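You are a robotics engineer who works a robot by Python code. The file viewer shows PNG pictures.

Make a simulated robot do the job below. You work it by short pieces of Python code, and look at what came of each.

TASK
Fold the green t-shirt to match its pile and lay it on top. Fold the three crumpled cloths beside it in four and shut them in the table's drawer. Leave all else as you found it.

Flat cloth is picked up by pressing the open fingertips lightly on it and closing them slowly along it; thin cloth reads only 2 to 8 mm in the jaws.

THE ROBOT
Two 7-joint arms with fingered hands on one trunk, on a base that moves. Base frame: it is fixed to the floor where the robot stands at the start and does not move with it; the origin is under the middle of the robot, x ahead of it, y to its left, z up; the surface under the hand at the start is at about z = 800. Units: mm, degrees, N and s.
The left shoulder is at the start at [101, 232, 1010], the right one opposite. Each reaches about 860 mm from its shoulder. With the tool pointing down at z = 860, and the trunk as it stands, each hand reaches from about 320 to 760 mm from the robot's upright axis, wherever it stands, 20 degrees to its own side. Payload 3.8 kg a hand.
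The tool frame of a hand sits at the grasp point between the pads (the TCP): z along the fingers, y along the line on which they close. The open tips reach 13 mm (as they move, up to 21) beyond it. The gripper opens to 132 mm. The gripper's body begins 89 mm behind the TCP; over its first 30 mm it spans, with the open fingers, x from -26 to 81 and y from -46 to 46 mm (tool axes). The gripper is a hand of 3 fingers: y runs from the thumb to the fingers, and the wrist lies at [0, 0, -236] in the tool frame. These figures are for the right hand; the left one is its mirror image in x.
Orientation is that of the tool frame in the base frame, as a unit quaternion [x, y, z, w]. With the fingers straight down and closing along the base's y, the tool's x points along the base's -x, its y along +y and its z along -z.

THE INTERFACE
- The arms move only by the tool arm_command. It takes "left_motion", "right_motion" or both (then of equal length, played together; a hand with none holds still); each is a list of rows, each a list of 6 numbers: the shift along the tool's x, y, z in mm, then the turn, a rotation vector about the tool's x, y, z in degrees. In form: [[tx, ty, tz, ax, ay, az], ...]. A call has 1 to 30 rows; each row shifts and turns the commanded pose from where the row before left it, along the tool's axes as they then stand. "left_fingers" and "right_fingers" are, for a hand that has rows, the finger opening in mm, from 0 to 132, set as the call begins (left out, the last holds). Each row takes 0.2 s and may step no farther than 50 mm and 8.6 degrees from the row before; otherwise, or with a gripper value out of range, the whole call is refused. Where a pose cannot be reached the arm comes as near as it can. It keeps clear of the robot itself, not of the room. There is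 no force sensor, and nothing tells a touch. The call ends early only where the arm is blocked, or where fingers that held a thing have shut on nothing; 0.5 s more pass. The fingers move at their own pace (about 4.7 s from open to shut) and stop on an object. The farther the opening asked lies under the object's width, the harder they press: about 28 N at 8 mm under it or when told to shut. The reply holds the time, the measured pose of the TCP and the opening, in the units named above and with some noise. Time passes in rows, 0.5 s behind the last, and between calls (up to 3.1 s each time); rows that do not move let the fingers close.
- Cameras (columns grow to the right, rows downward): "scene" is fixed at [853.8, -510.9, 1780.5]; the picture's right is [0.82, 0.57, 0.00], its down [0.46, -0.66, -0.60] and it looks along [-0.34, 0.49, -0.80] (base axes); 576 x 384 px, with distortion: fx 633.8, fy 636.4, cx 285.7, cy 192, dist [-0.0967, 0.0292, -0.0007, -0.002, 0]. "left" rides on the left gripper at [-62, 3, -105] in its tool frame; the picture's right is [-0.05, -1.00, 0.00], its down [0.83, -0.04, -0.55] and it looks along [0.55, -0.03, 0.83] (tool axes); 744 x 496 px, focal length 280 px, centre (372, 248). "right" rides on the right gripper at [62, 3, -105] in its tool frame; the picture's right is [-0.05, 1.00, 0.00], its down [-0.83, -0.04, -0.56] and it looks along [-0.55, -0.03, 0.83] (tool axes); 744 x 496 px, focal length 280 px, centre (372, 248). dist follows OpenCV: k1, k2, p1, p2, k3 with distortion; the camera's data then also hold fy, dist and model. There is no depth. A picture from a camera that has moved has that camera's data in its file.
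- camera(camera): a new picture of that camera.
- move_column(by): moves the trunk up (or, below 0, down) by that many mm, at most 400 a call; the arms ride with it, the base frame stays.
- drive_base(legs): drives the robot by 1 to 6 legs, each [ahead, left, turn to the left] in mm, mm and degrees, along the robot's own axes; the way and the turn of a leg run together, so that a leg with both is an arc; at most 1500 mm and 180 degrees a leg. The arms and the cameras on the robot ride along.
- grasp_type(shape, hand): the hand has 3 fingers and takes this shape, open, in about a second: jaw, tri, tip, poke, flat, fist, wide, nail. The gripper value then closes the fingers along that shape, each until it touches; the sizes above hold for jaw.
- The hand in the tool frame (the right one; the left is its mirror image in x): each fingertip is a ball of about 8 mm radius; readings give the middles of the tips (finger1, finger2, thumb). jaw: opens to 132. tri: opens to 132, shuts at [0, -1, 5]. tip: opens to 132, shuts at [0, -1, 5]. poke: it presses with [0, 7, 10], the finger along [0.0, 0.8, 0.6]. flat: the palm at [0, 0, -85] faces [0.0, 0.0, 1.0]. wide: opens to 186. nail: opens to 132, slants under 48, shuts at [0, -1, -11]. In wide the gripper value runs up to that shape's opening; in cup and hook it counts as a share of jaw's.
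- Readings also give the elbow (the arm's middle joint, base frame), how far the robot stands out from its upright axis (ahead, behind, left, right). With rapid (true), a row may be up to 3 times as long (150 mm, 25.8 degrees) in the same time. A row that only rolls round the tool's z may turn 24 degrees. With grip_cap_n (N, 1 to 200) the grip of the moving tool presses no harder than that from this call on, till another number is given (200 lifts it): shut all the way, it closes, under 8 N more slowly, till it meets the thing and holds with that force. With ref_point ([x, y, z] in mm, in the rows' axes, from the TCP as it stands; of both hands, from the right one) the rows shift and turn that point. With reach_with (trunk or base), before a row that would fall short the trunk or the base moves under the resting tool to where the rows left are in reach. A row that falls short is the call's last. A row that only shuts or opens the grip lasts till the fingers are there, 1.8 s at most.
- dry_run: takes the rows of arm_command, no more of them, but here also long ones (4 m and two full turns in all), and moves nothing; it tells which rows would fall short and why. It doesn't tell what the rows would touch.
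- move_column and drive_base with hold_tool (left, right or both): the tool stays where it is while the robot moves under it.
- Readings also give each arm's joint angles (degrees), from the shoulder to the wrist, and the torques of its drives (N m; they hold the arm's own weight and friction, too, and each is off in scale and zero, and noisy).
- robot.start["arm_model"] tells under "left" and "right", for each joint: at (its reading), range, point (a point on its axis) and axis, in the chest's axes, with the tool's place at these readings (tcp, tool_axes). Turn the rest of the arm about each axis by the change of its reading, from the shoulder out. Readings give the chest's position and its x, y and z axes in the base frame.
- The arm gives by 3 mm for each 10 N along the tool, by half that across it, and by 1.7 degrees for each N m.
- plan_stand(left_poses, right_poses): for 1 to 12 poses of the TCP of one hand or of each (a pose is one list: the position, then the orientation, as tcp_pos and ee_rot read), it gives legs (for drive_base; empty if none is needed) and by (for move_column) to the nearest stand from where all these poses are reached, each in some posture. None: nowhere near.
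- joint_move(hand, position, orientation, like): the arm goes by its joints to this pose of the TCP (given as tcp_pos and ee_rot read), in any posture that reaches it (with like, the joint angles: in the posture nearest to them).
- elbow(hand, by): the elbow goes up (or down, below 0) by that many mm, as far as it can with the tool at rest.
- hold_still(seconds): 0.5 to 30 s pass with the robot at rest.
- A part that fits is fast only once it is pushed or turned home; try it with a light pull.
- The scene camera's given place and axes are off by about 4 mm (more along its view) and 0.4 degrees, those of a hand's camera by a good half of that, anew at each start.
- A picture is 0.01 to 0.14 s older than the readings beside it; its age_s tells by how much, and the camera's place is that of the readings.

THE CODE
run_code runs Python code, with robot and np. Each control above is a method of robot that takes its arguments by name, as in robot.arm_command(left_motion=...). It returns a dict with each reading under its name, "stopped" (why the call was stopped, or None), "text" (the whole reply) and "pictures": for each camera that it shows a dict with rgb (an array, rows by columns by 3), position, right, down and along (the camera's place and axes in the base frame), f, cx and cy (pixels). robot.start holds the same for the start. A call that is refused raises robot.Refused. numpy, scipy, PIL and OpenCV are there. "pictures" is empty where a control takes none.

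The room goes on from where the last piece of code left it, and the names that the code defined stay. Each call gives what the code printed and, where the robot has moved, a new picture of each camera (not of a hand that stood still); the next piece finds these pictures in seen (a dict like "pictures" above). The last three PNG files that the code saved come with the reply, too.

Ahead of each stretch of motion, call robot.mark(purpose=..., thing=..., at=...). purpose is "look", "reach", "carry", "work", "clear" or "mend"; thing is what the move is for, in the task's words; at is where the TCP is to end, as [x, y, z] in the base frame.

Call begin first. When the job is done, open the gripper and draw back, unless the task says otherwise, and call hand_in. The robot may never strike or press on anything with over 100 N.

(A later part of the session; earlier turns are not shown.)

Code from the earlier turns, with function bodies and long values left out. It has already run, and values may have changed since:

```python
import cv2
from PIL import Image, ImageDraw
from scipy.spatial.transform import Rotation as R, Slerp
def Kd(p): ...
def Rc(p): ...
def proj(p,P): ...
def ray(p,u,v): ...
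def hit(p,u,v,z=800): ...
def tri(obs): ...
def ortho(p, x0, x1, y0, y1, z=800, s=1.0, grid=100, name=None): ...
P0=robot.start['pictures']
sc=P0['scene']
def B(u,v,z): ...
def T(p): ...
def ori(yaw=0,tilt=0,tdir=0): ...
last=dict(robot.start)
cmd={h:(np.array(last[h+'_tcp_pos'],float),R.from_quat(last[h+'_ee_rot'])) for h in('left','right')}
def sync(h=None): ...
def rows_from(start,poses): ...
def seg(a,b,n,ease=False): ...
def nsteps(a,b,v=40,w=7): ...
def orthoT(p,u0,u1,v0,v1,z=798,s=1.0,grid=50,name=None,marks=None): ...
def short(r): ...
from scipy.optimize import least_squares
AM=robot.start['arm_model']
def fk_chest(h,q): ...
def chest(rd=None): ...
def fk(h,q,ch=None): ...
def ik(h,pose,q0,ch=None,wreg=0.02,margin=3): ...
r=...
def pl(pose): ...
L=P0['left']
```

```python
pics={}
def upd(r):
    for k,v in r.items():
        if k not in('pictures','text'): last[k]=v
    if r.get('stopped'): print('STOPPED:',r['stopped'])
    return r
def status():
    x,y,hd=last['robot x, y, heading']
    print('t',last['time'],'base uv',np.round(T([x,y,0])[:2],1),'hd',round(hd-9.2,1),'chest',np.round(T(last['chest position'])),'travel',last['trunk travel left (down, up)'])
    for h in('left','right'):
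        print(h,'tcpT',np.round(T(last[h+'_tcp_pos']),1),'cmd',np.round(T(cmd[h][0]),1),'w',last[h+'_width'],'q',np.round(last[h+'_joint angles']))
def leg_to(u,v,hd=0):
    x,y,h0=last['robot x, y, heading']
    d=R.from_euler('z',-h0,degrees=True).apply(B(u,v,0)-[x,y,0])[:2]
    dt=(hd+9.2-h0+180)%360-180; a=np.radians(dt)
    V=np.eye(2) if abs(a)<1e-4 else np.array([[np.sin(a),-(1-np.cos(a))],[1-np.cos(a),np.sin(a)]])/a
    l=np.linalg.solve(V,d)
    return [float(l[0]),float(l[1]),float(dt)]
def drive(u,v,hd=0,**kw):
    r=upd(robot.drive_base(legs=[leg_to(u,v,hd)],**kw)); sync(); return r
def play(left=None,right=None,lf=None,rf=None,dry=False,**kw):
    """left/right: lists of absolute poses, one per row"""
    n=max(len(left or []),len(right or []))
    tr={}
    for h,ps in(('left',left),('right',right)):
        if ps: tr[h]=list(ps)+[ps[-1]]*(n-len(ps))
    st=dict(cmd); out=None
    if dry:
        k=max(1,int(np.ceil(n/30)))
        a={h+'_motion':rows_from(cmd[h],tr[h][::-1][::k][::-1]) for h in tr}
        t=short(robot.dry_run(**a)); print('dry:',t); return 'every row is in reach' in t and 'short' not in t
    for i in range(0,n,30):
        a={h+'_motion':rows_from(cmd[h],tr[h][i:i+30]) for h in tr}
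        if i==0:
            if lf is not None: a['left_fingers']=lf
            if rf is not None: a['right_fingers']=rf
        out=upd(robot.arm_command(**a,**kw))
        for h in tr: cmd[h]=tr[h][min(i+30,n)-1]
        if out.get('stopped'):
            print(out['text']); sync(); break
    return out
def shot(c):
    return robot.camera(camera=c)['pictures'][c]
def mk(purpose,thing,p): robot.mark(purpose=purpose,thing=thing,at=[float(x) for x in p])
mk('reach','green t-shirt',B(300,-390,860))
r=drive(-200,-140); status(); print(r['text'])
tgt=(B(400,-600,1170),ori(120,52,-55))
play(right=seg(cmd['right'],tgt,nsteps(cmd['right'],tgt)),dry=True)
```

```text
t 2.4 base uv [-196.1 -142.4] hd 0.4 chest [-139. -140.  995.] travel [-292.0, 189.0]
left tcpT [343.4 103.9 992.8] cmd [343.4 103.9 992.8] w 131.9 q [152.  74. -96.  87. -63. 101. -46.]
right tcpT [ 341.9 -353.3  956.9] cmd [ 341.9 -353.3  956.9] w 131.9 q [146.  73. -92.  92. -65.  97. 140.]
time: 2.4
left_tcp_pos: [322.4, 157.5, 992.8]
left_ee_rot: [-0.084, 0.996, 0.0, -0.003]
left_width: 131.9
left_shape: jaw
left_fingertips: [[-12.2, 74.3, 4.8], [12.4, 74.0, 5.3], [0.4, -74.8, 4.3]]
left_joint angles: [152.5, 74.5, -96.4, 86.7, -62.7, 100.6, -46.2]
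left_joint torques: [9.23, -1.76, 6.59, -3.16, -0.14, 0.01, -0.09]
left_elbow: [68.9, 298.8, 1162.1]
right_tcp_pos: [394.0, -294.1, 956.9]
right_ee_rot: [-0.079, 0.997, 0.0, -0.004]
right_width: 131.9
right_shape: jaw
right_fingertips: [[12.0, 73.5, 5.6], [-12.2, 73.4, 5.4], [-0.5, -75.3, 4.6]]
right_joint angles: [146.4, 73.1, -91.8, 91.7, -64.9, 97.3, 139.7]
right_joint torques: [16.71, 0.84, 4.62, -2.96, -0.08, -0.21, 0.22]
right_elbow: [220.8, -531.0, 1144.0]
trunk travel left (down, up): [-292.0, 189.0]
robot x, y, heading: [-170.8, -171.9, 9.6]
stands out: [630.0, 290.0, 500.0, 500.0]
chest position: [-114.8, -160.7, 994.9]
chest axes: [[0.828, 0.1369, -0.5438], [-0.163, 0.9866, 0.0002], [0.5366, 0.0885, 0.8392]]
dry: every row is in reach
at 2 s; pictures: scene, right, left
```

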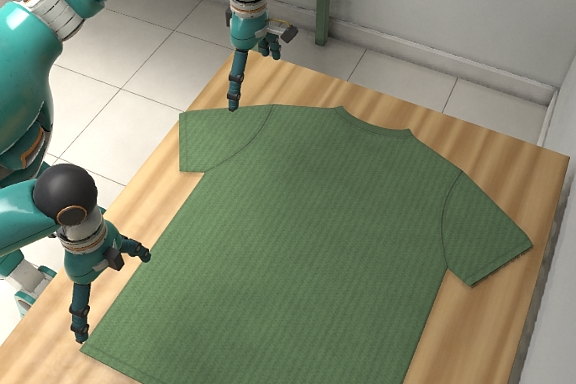

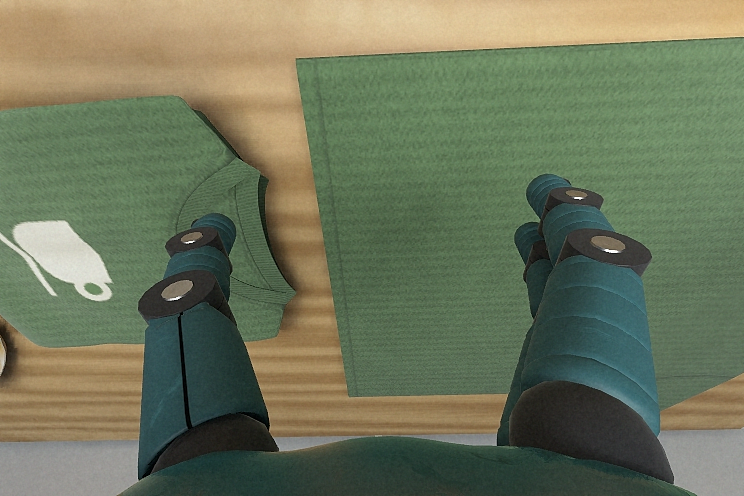

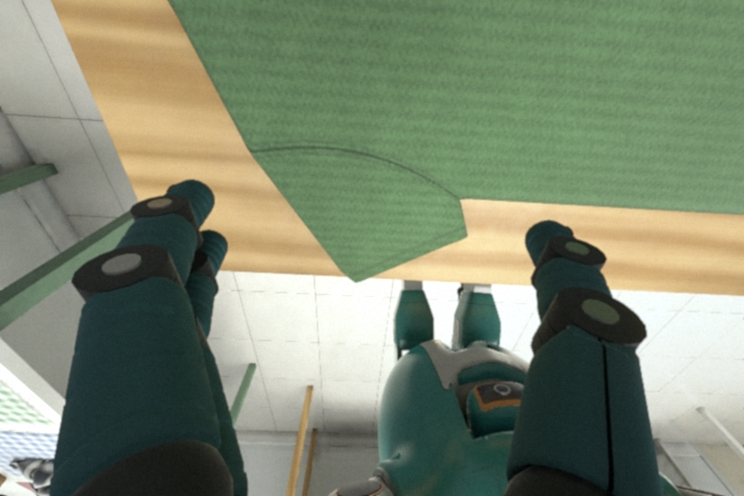

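```python
P1=dict(seen)
Rr0,Rr1=P0['right'],P1['right']
def crop(p,x0,y0,x1,y1,k=4,name='a.png',step=20):
    im=Image.fromarray(p['rgb'][y0:y1,x0:x1]).resize(((x1-x0)*k,(y1-y0)*k),Image.BICUBIC)
    d=ImageDraw.Draw(im,'RGBA')
    for x in range((x0//step+1)*step,x1,step):
        X=(x-x0+.5)*k; d.line([(X,0),(X,8)],fill=(255,255,0,255)); d.text((X+2,8),str(x),fill=(255,255,0,255))
    for y in range((y0//step+1)*step,y1,step):
        Y=(y-y0+.5)*k; d.line([(0,Y),(8,Y)],fill=(255,255,0,255)); d.text((10,Y-5),str(y),fill=(255,255,0,255))
    if name: im.save(name)
    return im
crop(Rr1,0,40,380,420,3,'a.png'); crop(Rr0,0,0,380,380,3,'b.png')
X,e=tri([(Rr0,334,347),(Rr1,349,397)]);print('hemF',T(X),e)
X,e=tri([(sc,80,350.3),(Rr1,296.5,58.5)]);print('hemN',T(X),e)
X,e=tri([(P0['left'],500,343),(P1['left'],467,236)]);print('slvNbot',T(X),e)
X,e=tri([(P0['left'],343,316),(P1['left'],250,152)]);print('shN',T(X),e)
X,e=tri([(Rr0,215,194),(Rr1,295,291)]);print('pile neckF',T(X),e)
```

```text
hemF [ 769.42471793 -416.33524327  791.99482083] [array([-0.3,  0.3]), array([ 0.2, -0.3])]
hemN [ 271.03268186 -414.37576689  779.77056096] [array([ 1.8, -0.4]), array([-3.2, -2.8])]
slvNbot [236.25338874 -17.29609898 808.8227997 ] [array([-0.2, -0. ]), array([0.3, 0. ])]
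shN [321.45103692 225.21090573 807.24120723] [array([-1. ,  0.5]), array([ 1.7, -0.4])]
pile neckF [ 505.11549424 -455.14258134  805.89960784] [array([-0.2,  0.2]), array([ 0.2, -0.2])]
at 2 s; pictures: a.png, b.png
```

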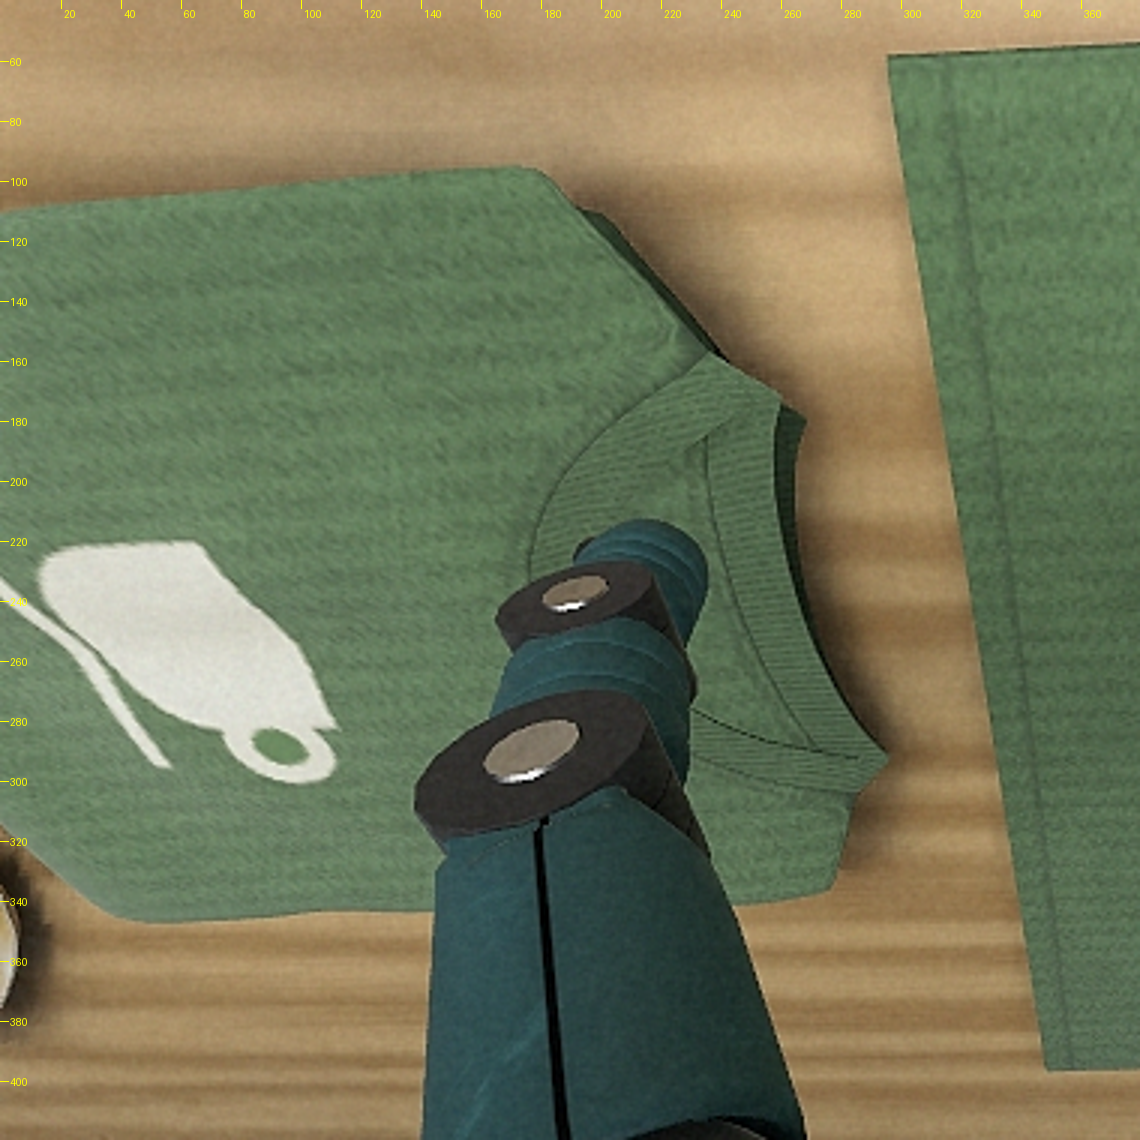

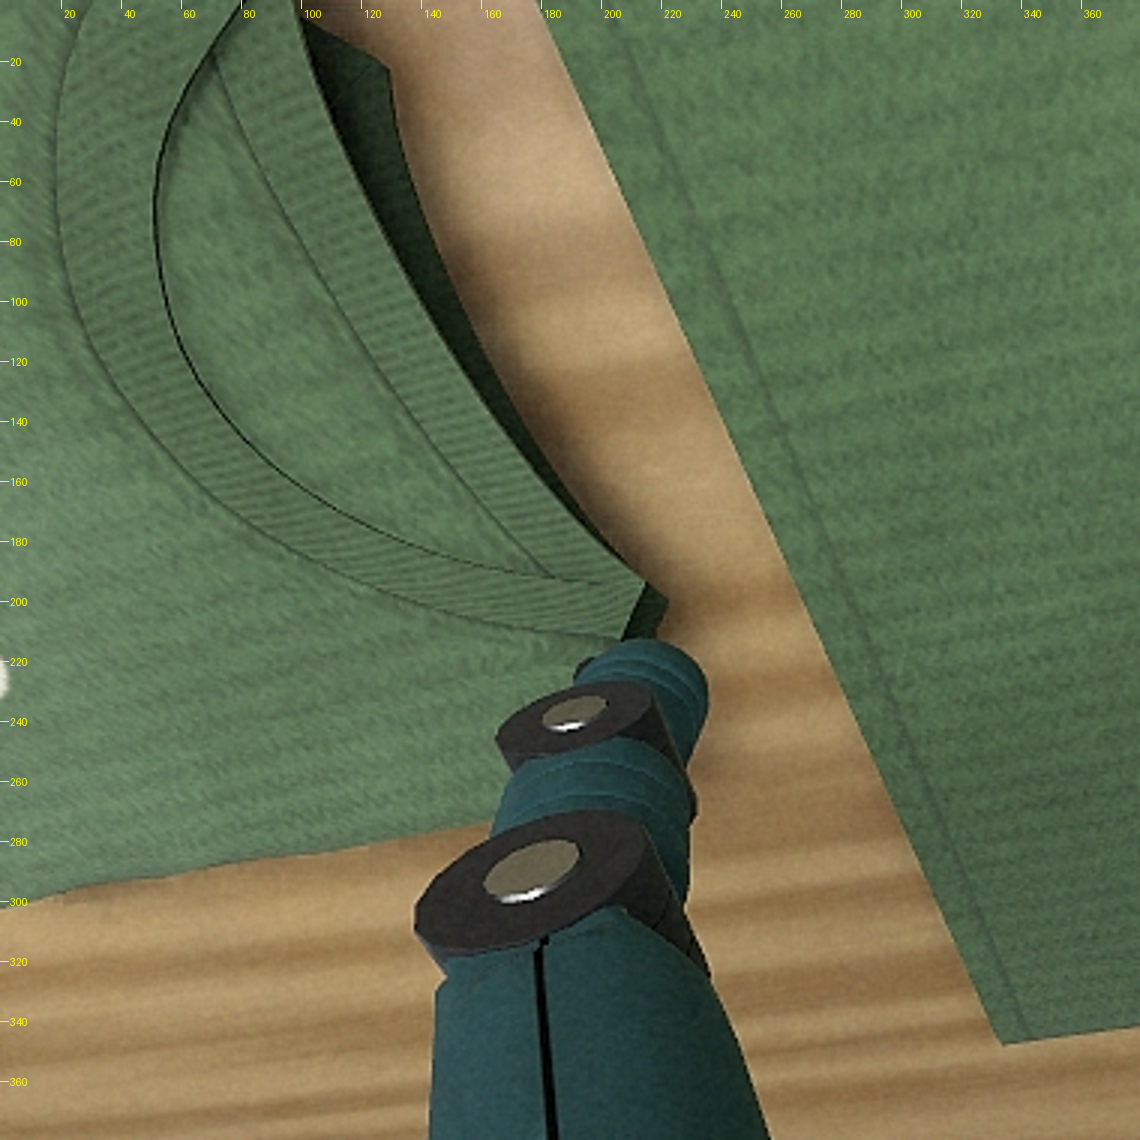

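```python
orthoT(Rr1,220,800,-1000,-300,z=808,s=2,name='a.png')
orthoT(Rr1,220,950,-700,100,z=793,s=1.5,name='b.png')
for a,b in [((215,194),(295,291)),((207,212),(284,304)),((184,192),(272,290))]:
    X,e=tri([(Rr0,*a),(Rr1,*b)]);print(T(X),e)
X,e=tri([(Rr0,129,22),(Rr1,268,179)]);print('lower neckN',T(X),e)
```

```text
[ 505.11549424 -455.14258134  805.89960784] [array([-0.2,  0.2]), array([ 0.2, -0.2])]
[ 519.31687799 -469.58300616  811.84230847] [array([-1. ,  0.8]), array([ 0.7, -0.7])]
[ 495.30700431 -478.32830799  813.01776995] [array([-0.7,  0.5]), array([ 0.5, -0.5])]
lower neckN [ 369.8890096  -457.44748496  791.11825849] [array([-0.5,  0.4]), array([ 0.4, -0.3])]
at 2 s; pictures: a.png, b.png
```

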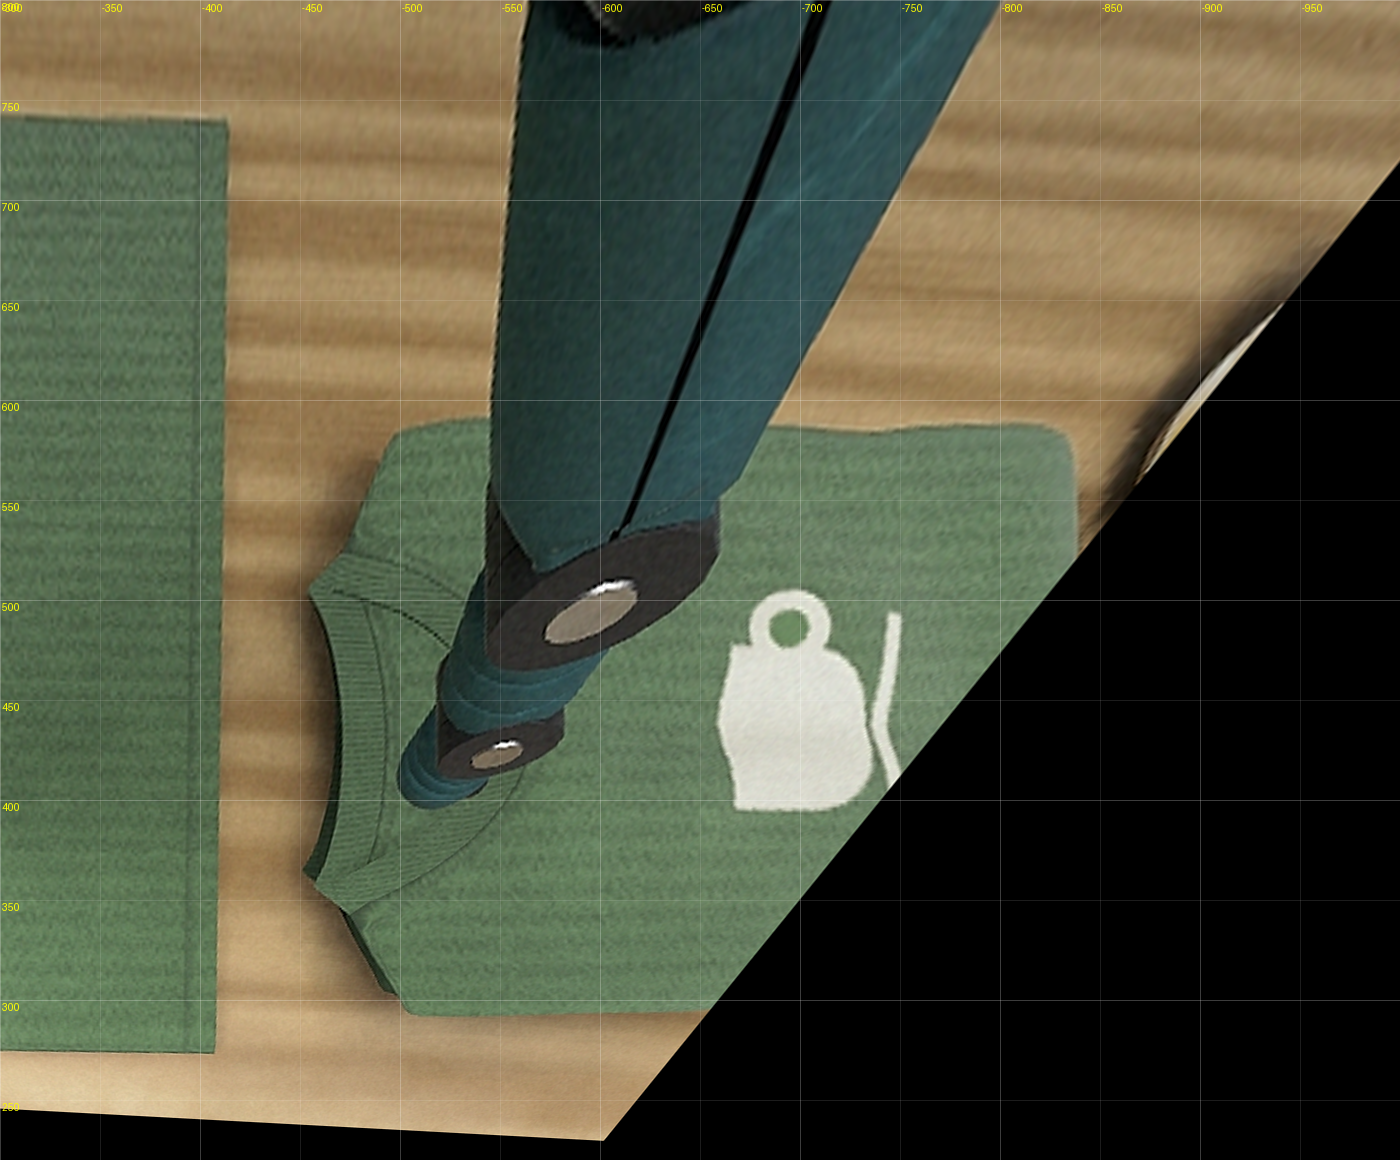

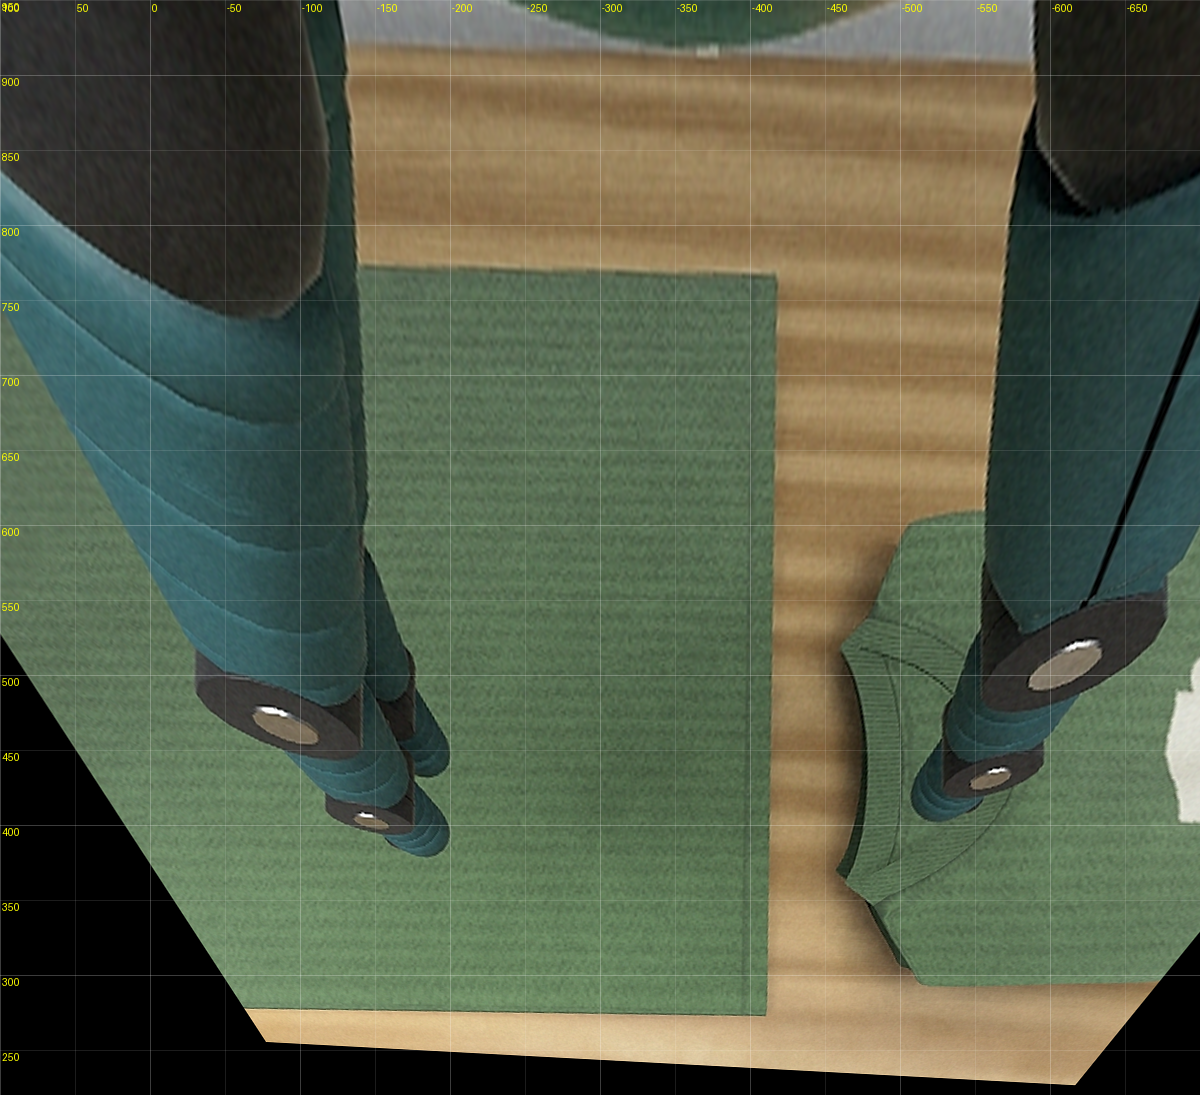

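```python
def oarr(p,u0,u1,v0,v1,z,s=1.0): return np.array(orthoT(p,u0,u1,v0,v1,z=z,s=s,grid=0)).astype(np.float32)
def hp(a):
    g=cv2.GaussianBlur(a.mean(2),(0,0),1.0); return g-cv2.GaussianBlur(g,(0,0),6)
def bestz(pa,pb,box,zs):
    out=[]
    for z in zs:
        a=hp(oarr(pa,*box,z,1.5)); b=hp(oarr(pb,box[0]-6,box[1]+6,box[2]-6,box[3]+6,z,1.5))
        m=cv2.matchTemplate(b,a,cv2.TM_CCOEFF_NORMED); i,j=np.unravel_index(m.argmax(),m.shape)
        out.append((z,round(float(m[9,9]),2),round(float(m.max()),2),int(i-9),int(j-9)))
    return out
print('shirt',bestz(Rr0,Rr1,(440,560,-400,-270),range(786,804,2)))
print('pile',bestz(Rr0,Rr1,(520,570,-530,-490),range(800,836,3)))
print('pile2',bestz(Rr0,Rr1,(420,470,-640,-600),range(800,836,3)))
for z in (800,810,820,830):
    print(z,'far edge',[np.round(T(hit(Rr0,*a,z))[:2]) for a in [(10,300),(60,291),(120,281)]],[np.round(T(hit(Rr1,*a,z))[:2]) for a in [(50,346),(110,343),(255,341)]],'near',np.round(T(hit(Rr1,100,101,z))[:2]),'end',np.round(T(hit(Rr1,0,315,z))[:2]),'white',np.round(T(hit(Rr0,2,225,z))[:2]),np.round(T(hit(Rr1,112,282,z))[:2]))
```

```text
shirt [(786, -0.22, 0.77, -7, -2), (788, -0.06, 0.78, -6, -1), (790, 0.19, 0.79, -4, 0), (792, 0.53, 0.78, -2, 1), (794, 0.67, 0.78, 0, 1), (796, 0.43, 0.78, 1, 2), (798, 0.12, 0.79, 3, 3), (800, -0.05, 0.78, 5, 3), (802, -0.18, 0.79, 7, 4)]
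pile [(800, 0.06, 0.17, 4, 3), (803, -0.11, 0.17, 7, 5), (806, -0.16, 0.24, -9, -7), (809, -0.09, 0.25, -6, -7), (812, 0.02, 0.22, -3, -5), (815, 0.19, 0.22, 0, -3), (818, 0.14, 0.2, 2, -1), (821, 0.04, 0.2, 5, 1), (824, -0.02, 0.17, 8, -6), (827, -0.01, 0.15, -8, -3), (830, -0.0, 0.14, -4, -9), (833, 0.06, 0.14, 0, -8)]
pile2 [(800, 0.01, 0.11, -3, 8), (803, 0.04, 0.09, -2, 7), (806, 0.02, 0.1, 3, 8), (809, -0.01, 0.11, 7, 9), (812, 0.03, 0.11, 9, 9), (815, -0.04, 0.1, 9, 9), (818, -0.06, 0.08, -9, -3), (821, 0.02, 0.09, -2, -9), (824, 0.03, 0.07, 1, -9), (827, 0.07, 0.07, 1, 2), (830, 0.04, 0.06, 4, 3), (833, 0.01, 0.06, 7, 6)]
800 far edge [array([ 580., -784.]), array([ 581., -711.]), array([ 583., -628.])] [array([ 595., -832.]), array([ 593., -742.]), array([ 601., -534.])] near [ 294. -576.] end [ 530. -854.] white [ 489. -695.] [ 484. -676.]
810 far edge [array([ 574., -765.]), array([ 575., -695.]), array([ 577., -615.])] [array([ 583., -814.]), array([ 581., -727.]), array([ 589., -527.])] near [ 293. -568.] end [ 520. -835.] white [ 487. -680.] [ 476. -663.]
820 far edge [array([ 569., -746.]), array([ 570., -678.]), array([ 572., -601.])] [array([ 571., -795.]), array([ 570., -712.]), array([ 577., -520.])] near [ 293. -559.] end [ 511. -816.] white [ 485. -664.] [ 468. -651.]
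830 far edge [array([ 563., -727.]), array([ 564., -662.]), array([ 566., -588.])] [array([ 559., -777.]), array([ 558., -697.]), array([ 564., -513.])] near [ 292. -550.] end [ 501. -796.] white [ 483. -648.] [ 460. -638.]
at 2 s; pictures: none, as the robot has not moved
```

```python
def both(tl,tr,v=40,w=7,ease=True,nmin=1):
    n=max([nmin]+[nsteps(cmd[h],t,v/(1.3 if ease else 1),w/(1.3 if ease else 1)) for h,t in(('left',tl),('right',tr)) if t is not None])
    return dict(left=seg(cmd['left'],tl,n,ease) if tl is not None else None,right=seg(cmd['right'],tr,n,ease) if tr is not None else None)
tl=(B(192,105,845),ori(90)); tr=(B(299,-398,845),ori(90))
m=both(tl,tr,w=8)
if play(**m,dry=True):
    mk('reach','green t-shirt',tl[0])
    r=play(**m,lf=36,rf=36); status()
    print(last['left_fingertips'],last['right_fingertips'],last['left_joint torques'],last['right_joint torques'])
```

```text
dry: every row is in reach
t 5.8 base uv [-196.3 -142.6] hd 0.4 chest [-139. -140.  995.] travel [-292.0, 189.0]
left tcpT [192.4 104.9 844.6] cmd [192. 105. 845.] w 37.1 q [ 148.   94. -103.  134.  -72.   81.   66.]
right tcpT [ 299.2 -398.3  844.7] cmd [ 299. -398.  845.] w 36.9 q [129.  86. -87. 111. -74.  87.  53.]
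[[-12.2, 26.1, 5.0], [11.8, 25.9, 5.2], [0.2, -27.4, 4.1]] [[12.3, 24.5, 5.4], [-12.1, 25.5, 5.4], [-0.7, -26.7, 3.5]] [5.54, -2.45, 6.0, -2.23, -0.14, -0.09, -0.11] [13.81, 2.56, 4.72, -2.36, -0.17, -0.23, 0.18]
at 6 s; pictures: scene, right, left
```

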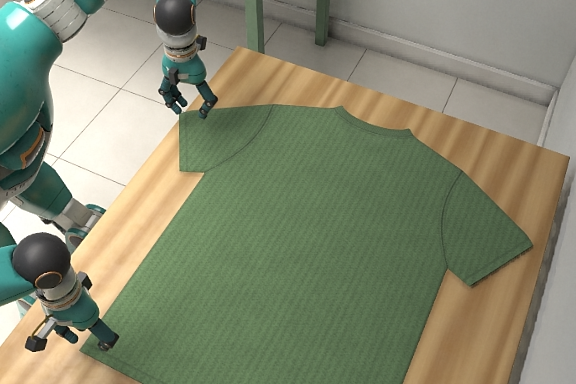

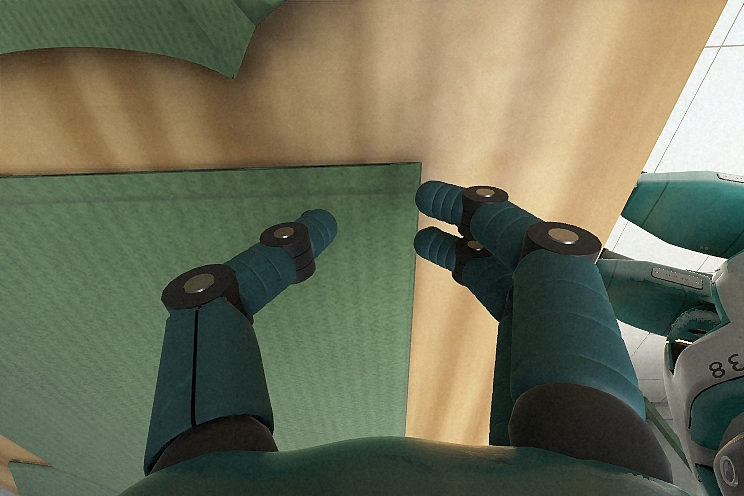

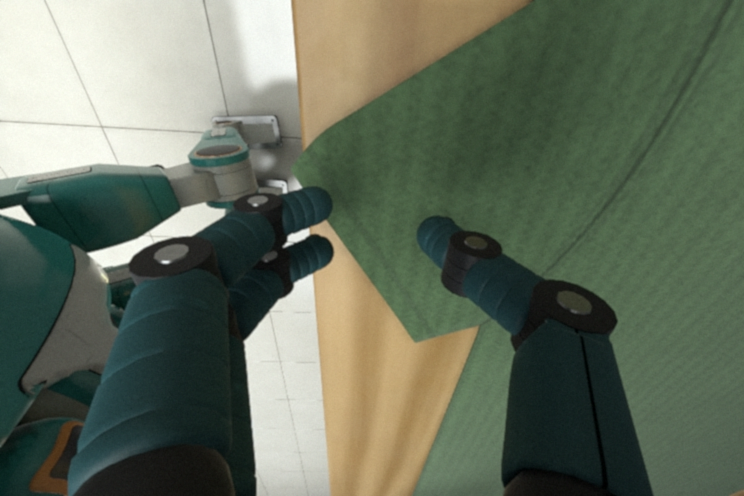

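```python
P2=dict(seen)
def tipsT(h,pose=None):
    p,r=pose or cmd[h]
    return [T(p+r.apply(t)) for t in last[h+'_fingertips']]
def pair(ims,name):
    W=sum(i.width for i in ims);H=max(i.height for i in ims);o=Image.new('RGB',(W,H));x=0
    for i in ims:o.paste(i,(x,0));x+=i.width
    o.save(name)
pair([orthoT(P2['left'],120,340,-40,200,z=802,s=3,grid=20,marks=tipsT('left')),orthoT(P2['right'],220,440,-520,-300,z=802,s=3,grid=20,marks=tipsT('right'))],'a.png')
X,e=tri([(Rr1,296.5,58.5),(P2['right'],421,163)]);print('hemN',T(X),e)
X,e=tri([(Rr1,268,179),(P2['right'],234,78)]);print('pile neckN',T(X),e)
X,e=tri([(P1['left'],467,236),(P2['left'],415,342)]);print('slvNbot',T(X),e)
X,e=tri([(P1['left'],356,282),(P2['left'],295,164)]);print('slvNtip',T(X),e)
for h in('left','right'):
    p,r=np.array(last[h+'_tcp_pos']),R.from_quat(last[h+'_ee_rot'])
    print(h,proj(P2[h],[p+r.apply(t) for t in last[h+'_fingertips']]).round())
```

```text
hemN [ 271.99398416 -410.17482544  790.43499334] [array([-0.8, -2. ]), array([-2.4,  0.6])]
pile neckN [ 367.01302357 -457.28653521  789.78681182] [array([ 0.3, -3.6]), array([-7.9, -1.1])]
slvNbot [233.45204422 -18.92945074 803.94036728] [array([-0. , -0.1]), array([-0.,  0.])]
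slvNtip [149.23975538 117.01523486 799.69781333] [array([-1.3, -1.1]), array([-2. ,  3.8])]
left [[312. 200.]
 [316. 247.]
 [433. 231.]]
right [[428. 199.]
 [427. 247.]
 [313. 233.]]
at 6 s; pictures: a.png
```

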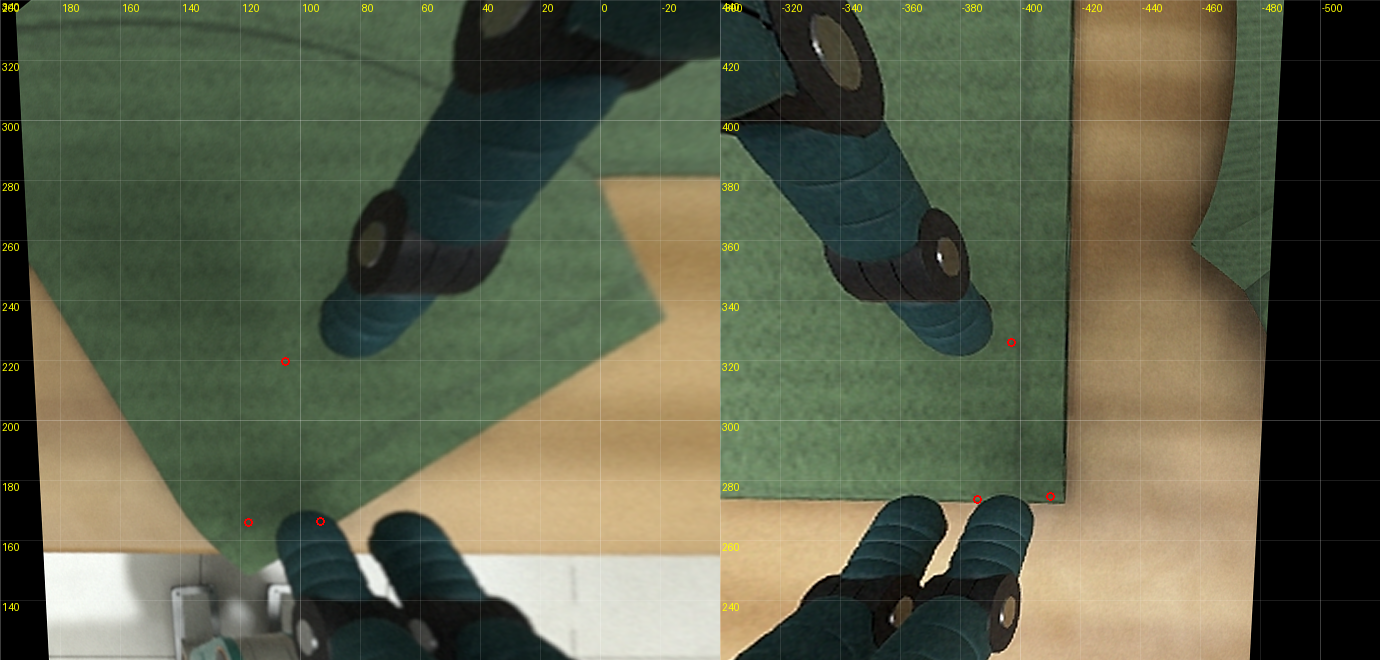

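```python
def jacz(h):
    q=np.array(last[h+'_joint angles'],float);J=np.zeros((3,7))
    p0=fk(h,q)[0]
    for i in range(7):
        d=q.copy();d[i]+=0.1;J[:,i]=(fk(h,d)[0]-p0)/np.radians(0.1)/1000
    return J
def force(h,t0):
    dt=np.array(last[h+'_joint torques'])-t0; J=jacz(h)
    return -np.linalg.lstsq(J.T,dt,rcond=None)[0]
def rep(t0=None):
    for h in('left','right'):
        print(h,'cmd z',round(cmd[h][0][2],1),'err',np.round(T(last[h+'_tcp_pos']-cmd[h][0]),1),'w',last[h+'_width'],'tips',[t[2] for t in last[h+'_fingertips']],'F',np.round(force(h,t0[h]),1) if t0 else '',last[h+'_joint torques'])
r=play(**both((B(192,113,819),ori(90)),(B(300,-392,819),ori(90)),v=12))
t0={h:np.array(last[h+'_joint torques']) for h in cmd}
rep(t0)
r=play(**both((B(192,113,814),ori(90)),(B(300,-392,814),ori(90)),v=4,ease=False)); rep(t0)
```

```text
left cmd z 819.0 err [ 0.6 -0.1 -0.5] w 37.1 tips [5.0, 5.2, 4.1] F [-0. -0. -0.] [5.99, -1.45, 6.09, -1.84, -0.07, 0.03, -0.11]
right cmd z 819.0 err [ 0.2  0.4 -0.3] w 36.9 tips [5.4, 5.4, 3.5] F [-0. -0. -0.] [14.09, 4.13, 4.93, -1.42, -0.15, -0.22, 0.19]
left cmd z 814.0 err [ 0.3 -0.2 -0.1] w 37.1 tips [5.0, 5.2, 4.1] F [ 0.3 -0.1 -0.7] [6.16, -1.47, 6.19, -1.85, 0.0, 0.13, -0.15]
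right cmd z 814.0 err [ 0.   0.1 -0.1] w 36.9 tips [5.4, 5.4, 3.5] F [-1.5 -2.3  2.2] [14.06, 2.72, 4.71, -1.79, -0.19, -0.25, 0.22]
at 8 s; pictures: scene, right, left
```

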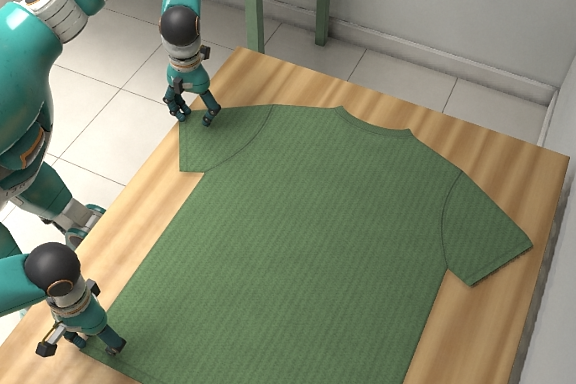

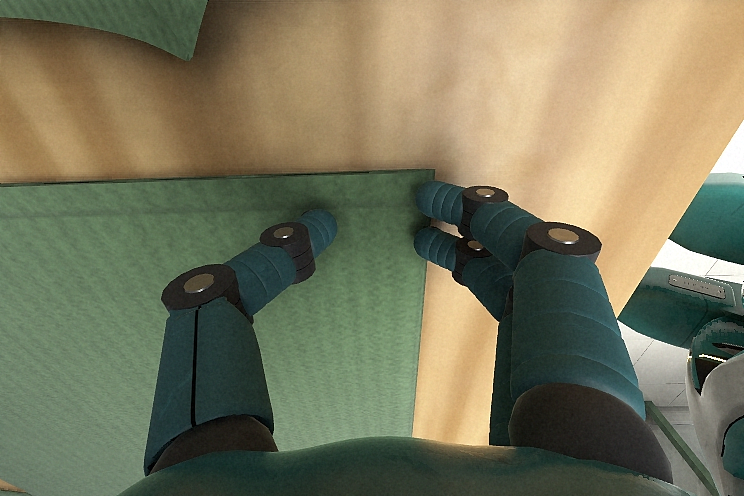

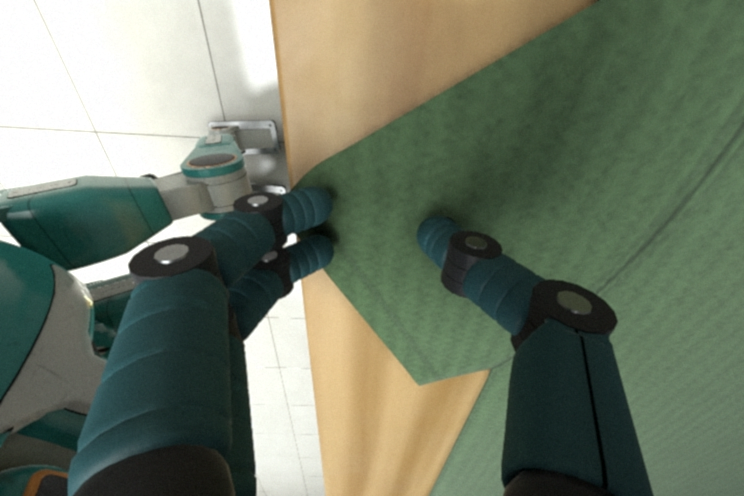

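```python
def dz(h,d): return (cmd[h][0]+[0,0,d],cmd[h][1])
done={'left':False,'right':False}
for i in range(5):
    a={h:[dz(h,-3)] for h in cmd if not done[h]}
    if not a: break
    play(**a); rep(t0)
    for h in a:
        if last[h+'_tcp_pos'][2]-cmd[h][0][2]>1.2 or force(h,t0[h])[2]>6: done[h]=True
print(done)
```

```text
left cmd z 811.0 err [ 0.1 -0.4  2.2] w 36.4 tips [4.9, 5.2, 4.1] F [-0.8  1.1  4.4] [5.17, -2.15, 5.1, -1.6, -0.16, -0.14, -0.15]
right cmd z 811.0 err [-0.3  0.   0.1] w 37.1 tips [5.4, 5.4, 3.5] F [-1.  -2.5  2.5] [14.13, 2.4, 4.34, -1.81, 0.05, -0.04, 0.18]
left cmd z 811.0 err [ 0.1 -0.4  2.3] w 35.4 tips [4.9, 5.2, 4.1] F [-0.9  0.   5.6] [4.61, -1.62, 4.81, -1.75, -0.13, -0.2, -0.14]
right cmd z 808.0 err [-0.2  0.1  3. ] w 36.7 tips [5.4, 5.4, 3.5] F [-1.  -3.9  9.4] [11.25, 1.39, 3.06, -1.11, 0.06, -0.27, 0.19]
{'left': True, 'right': True}
at 9 s; pictures: scene
```

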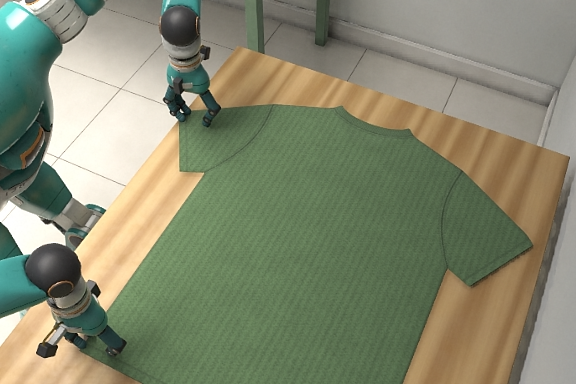

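```python
mk('work','green t-shirt',cmd['left'][0])
r=play(left=[cmd['left']]*8,right=[cmd['right']]*8,lf=0,rf=0); rep(t0); print(last['left_fingertips'],last['right_fingertips'])
```

```text
left cmd z 811.0 err [ 0.9 -0.3  2.4] w 0.0 tips [5.5, 4.8, 3.8] F [0.7 0.3 4.9] [4.62, -1.96, 4.65, -1.26, 0.08, 0.22, -0.11]
right cmd z 808.0 err [-0.1  1.   3.1] w 0.0 tips [5.4, 4.4, 3.6] F [ 0.1 -0.6  7.8] [10.92, 2.96, 2.95, -1.01, -0.05, 0.09, 0.21]
[[-12.5, 3.4, 5.5], [11.7, 3.8, 4.8], [-0.4, -7.7, 3.8]] [[12.4, 4.2, 5.4], [-12.5, 6.5, 4.4], [-0.4, -10.3, 3.6]]
at 13 s; pictures: scene, right, left
```

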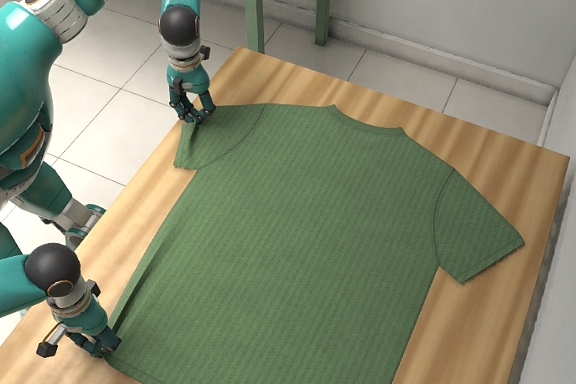

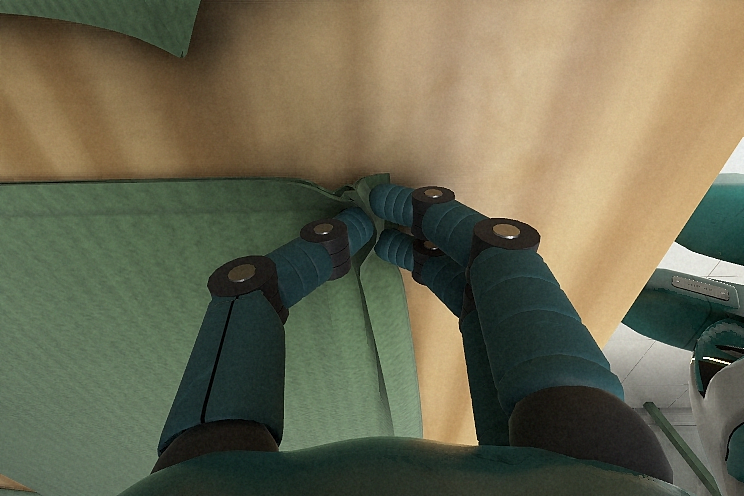

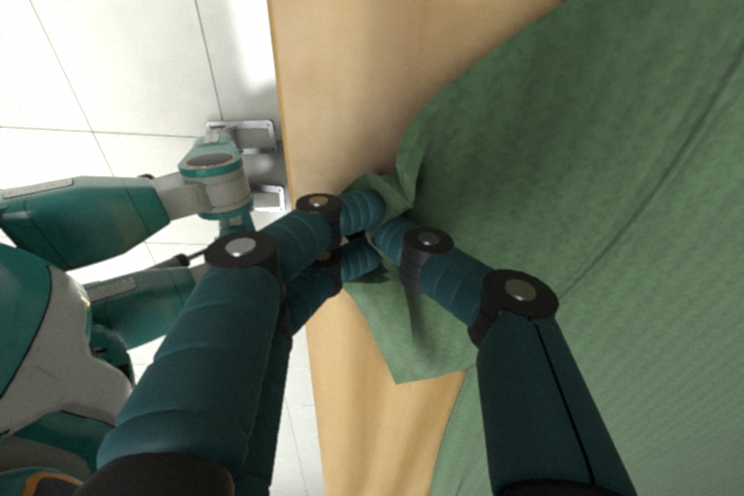

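```python
def mv(h,du,dv,dz_,r=None): return (cmd[h][0]+B(du,dv,dz_),r if r is not None else cmd[h][1])
mk('work','green t-shirt',B(20,150,835))
r=play(**both(mv('left',-8,2,22),mv('right',-8,-2,25),v=10)); status()
s1=shot('scene'); l1=shot('left'); r1=shot('right')
pair([Image.fromarray(l1['rgb']),Image.fromarray(r1['rgb'])],'a.png')
x,y,hd=last['robot x, y, heading']; b=T([x,y,0])
r=drive(b[0]-165,b[1]+35,hd-9.2); status()
orthoT(seen['scene'] if False else shot('scene'),0,950,-520,400,z=800,s=1.3,name='b.png')
```

```text
t 14.1 base uv [-196.3 -142.6] hd 0.4 chest [-139. -140.  995.] travel [-292.0, 189.0]
left tcpT [184.  115.3 832.8] cmd [184. 115. 833.] w 0.0 q [ 145.   97. -103.  136.  -74.   81.   65.]
right tcpT [ 292.3 -393.6  832.4] cmd [ 292. -394.  833.] w 0.0 q [129.  86. -88. 114. -75.  85.  55.]
t 15.9 base uv [-360.1 -101.6] hd 0.3 chest [-304. -104.  995.] travel [-292.0, 189.0]
left tcpT [ 19.  151.  832.7] cmd [ 19.  151.  832.7] w 0.0 q [ 145.   97. -103.  136.  -74.   81.   65.]
right tcpT [ 126.9 -357.8  832.8] cmd [ 126.9 -357.8  832.8] w 0.0 q [129.  86. -88. 114. -75.  85.  55.]
at 16 s; pictures: scene, right, left, a.png, b.png
```

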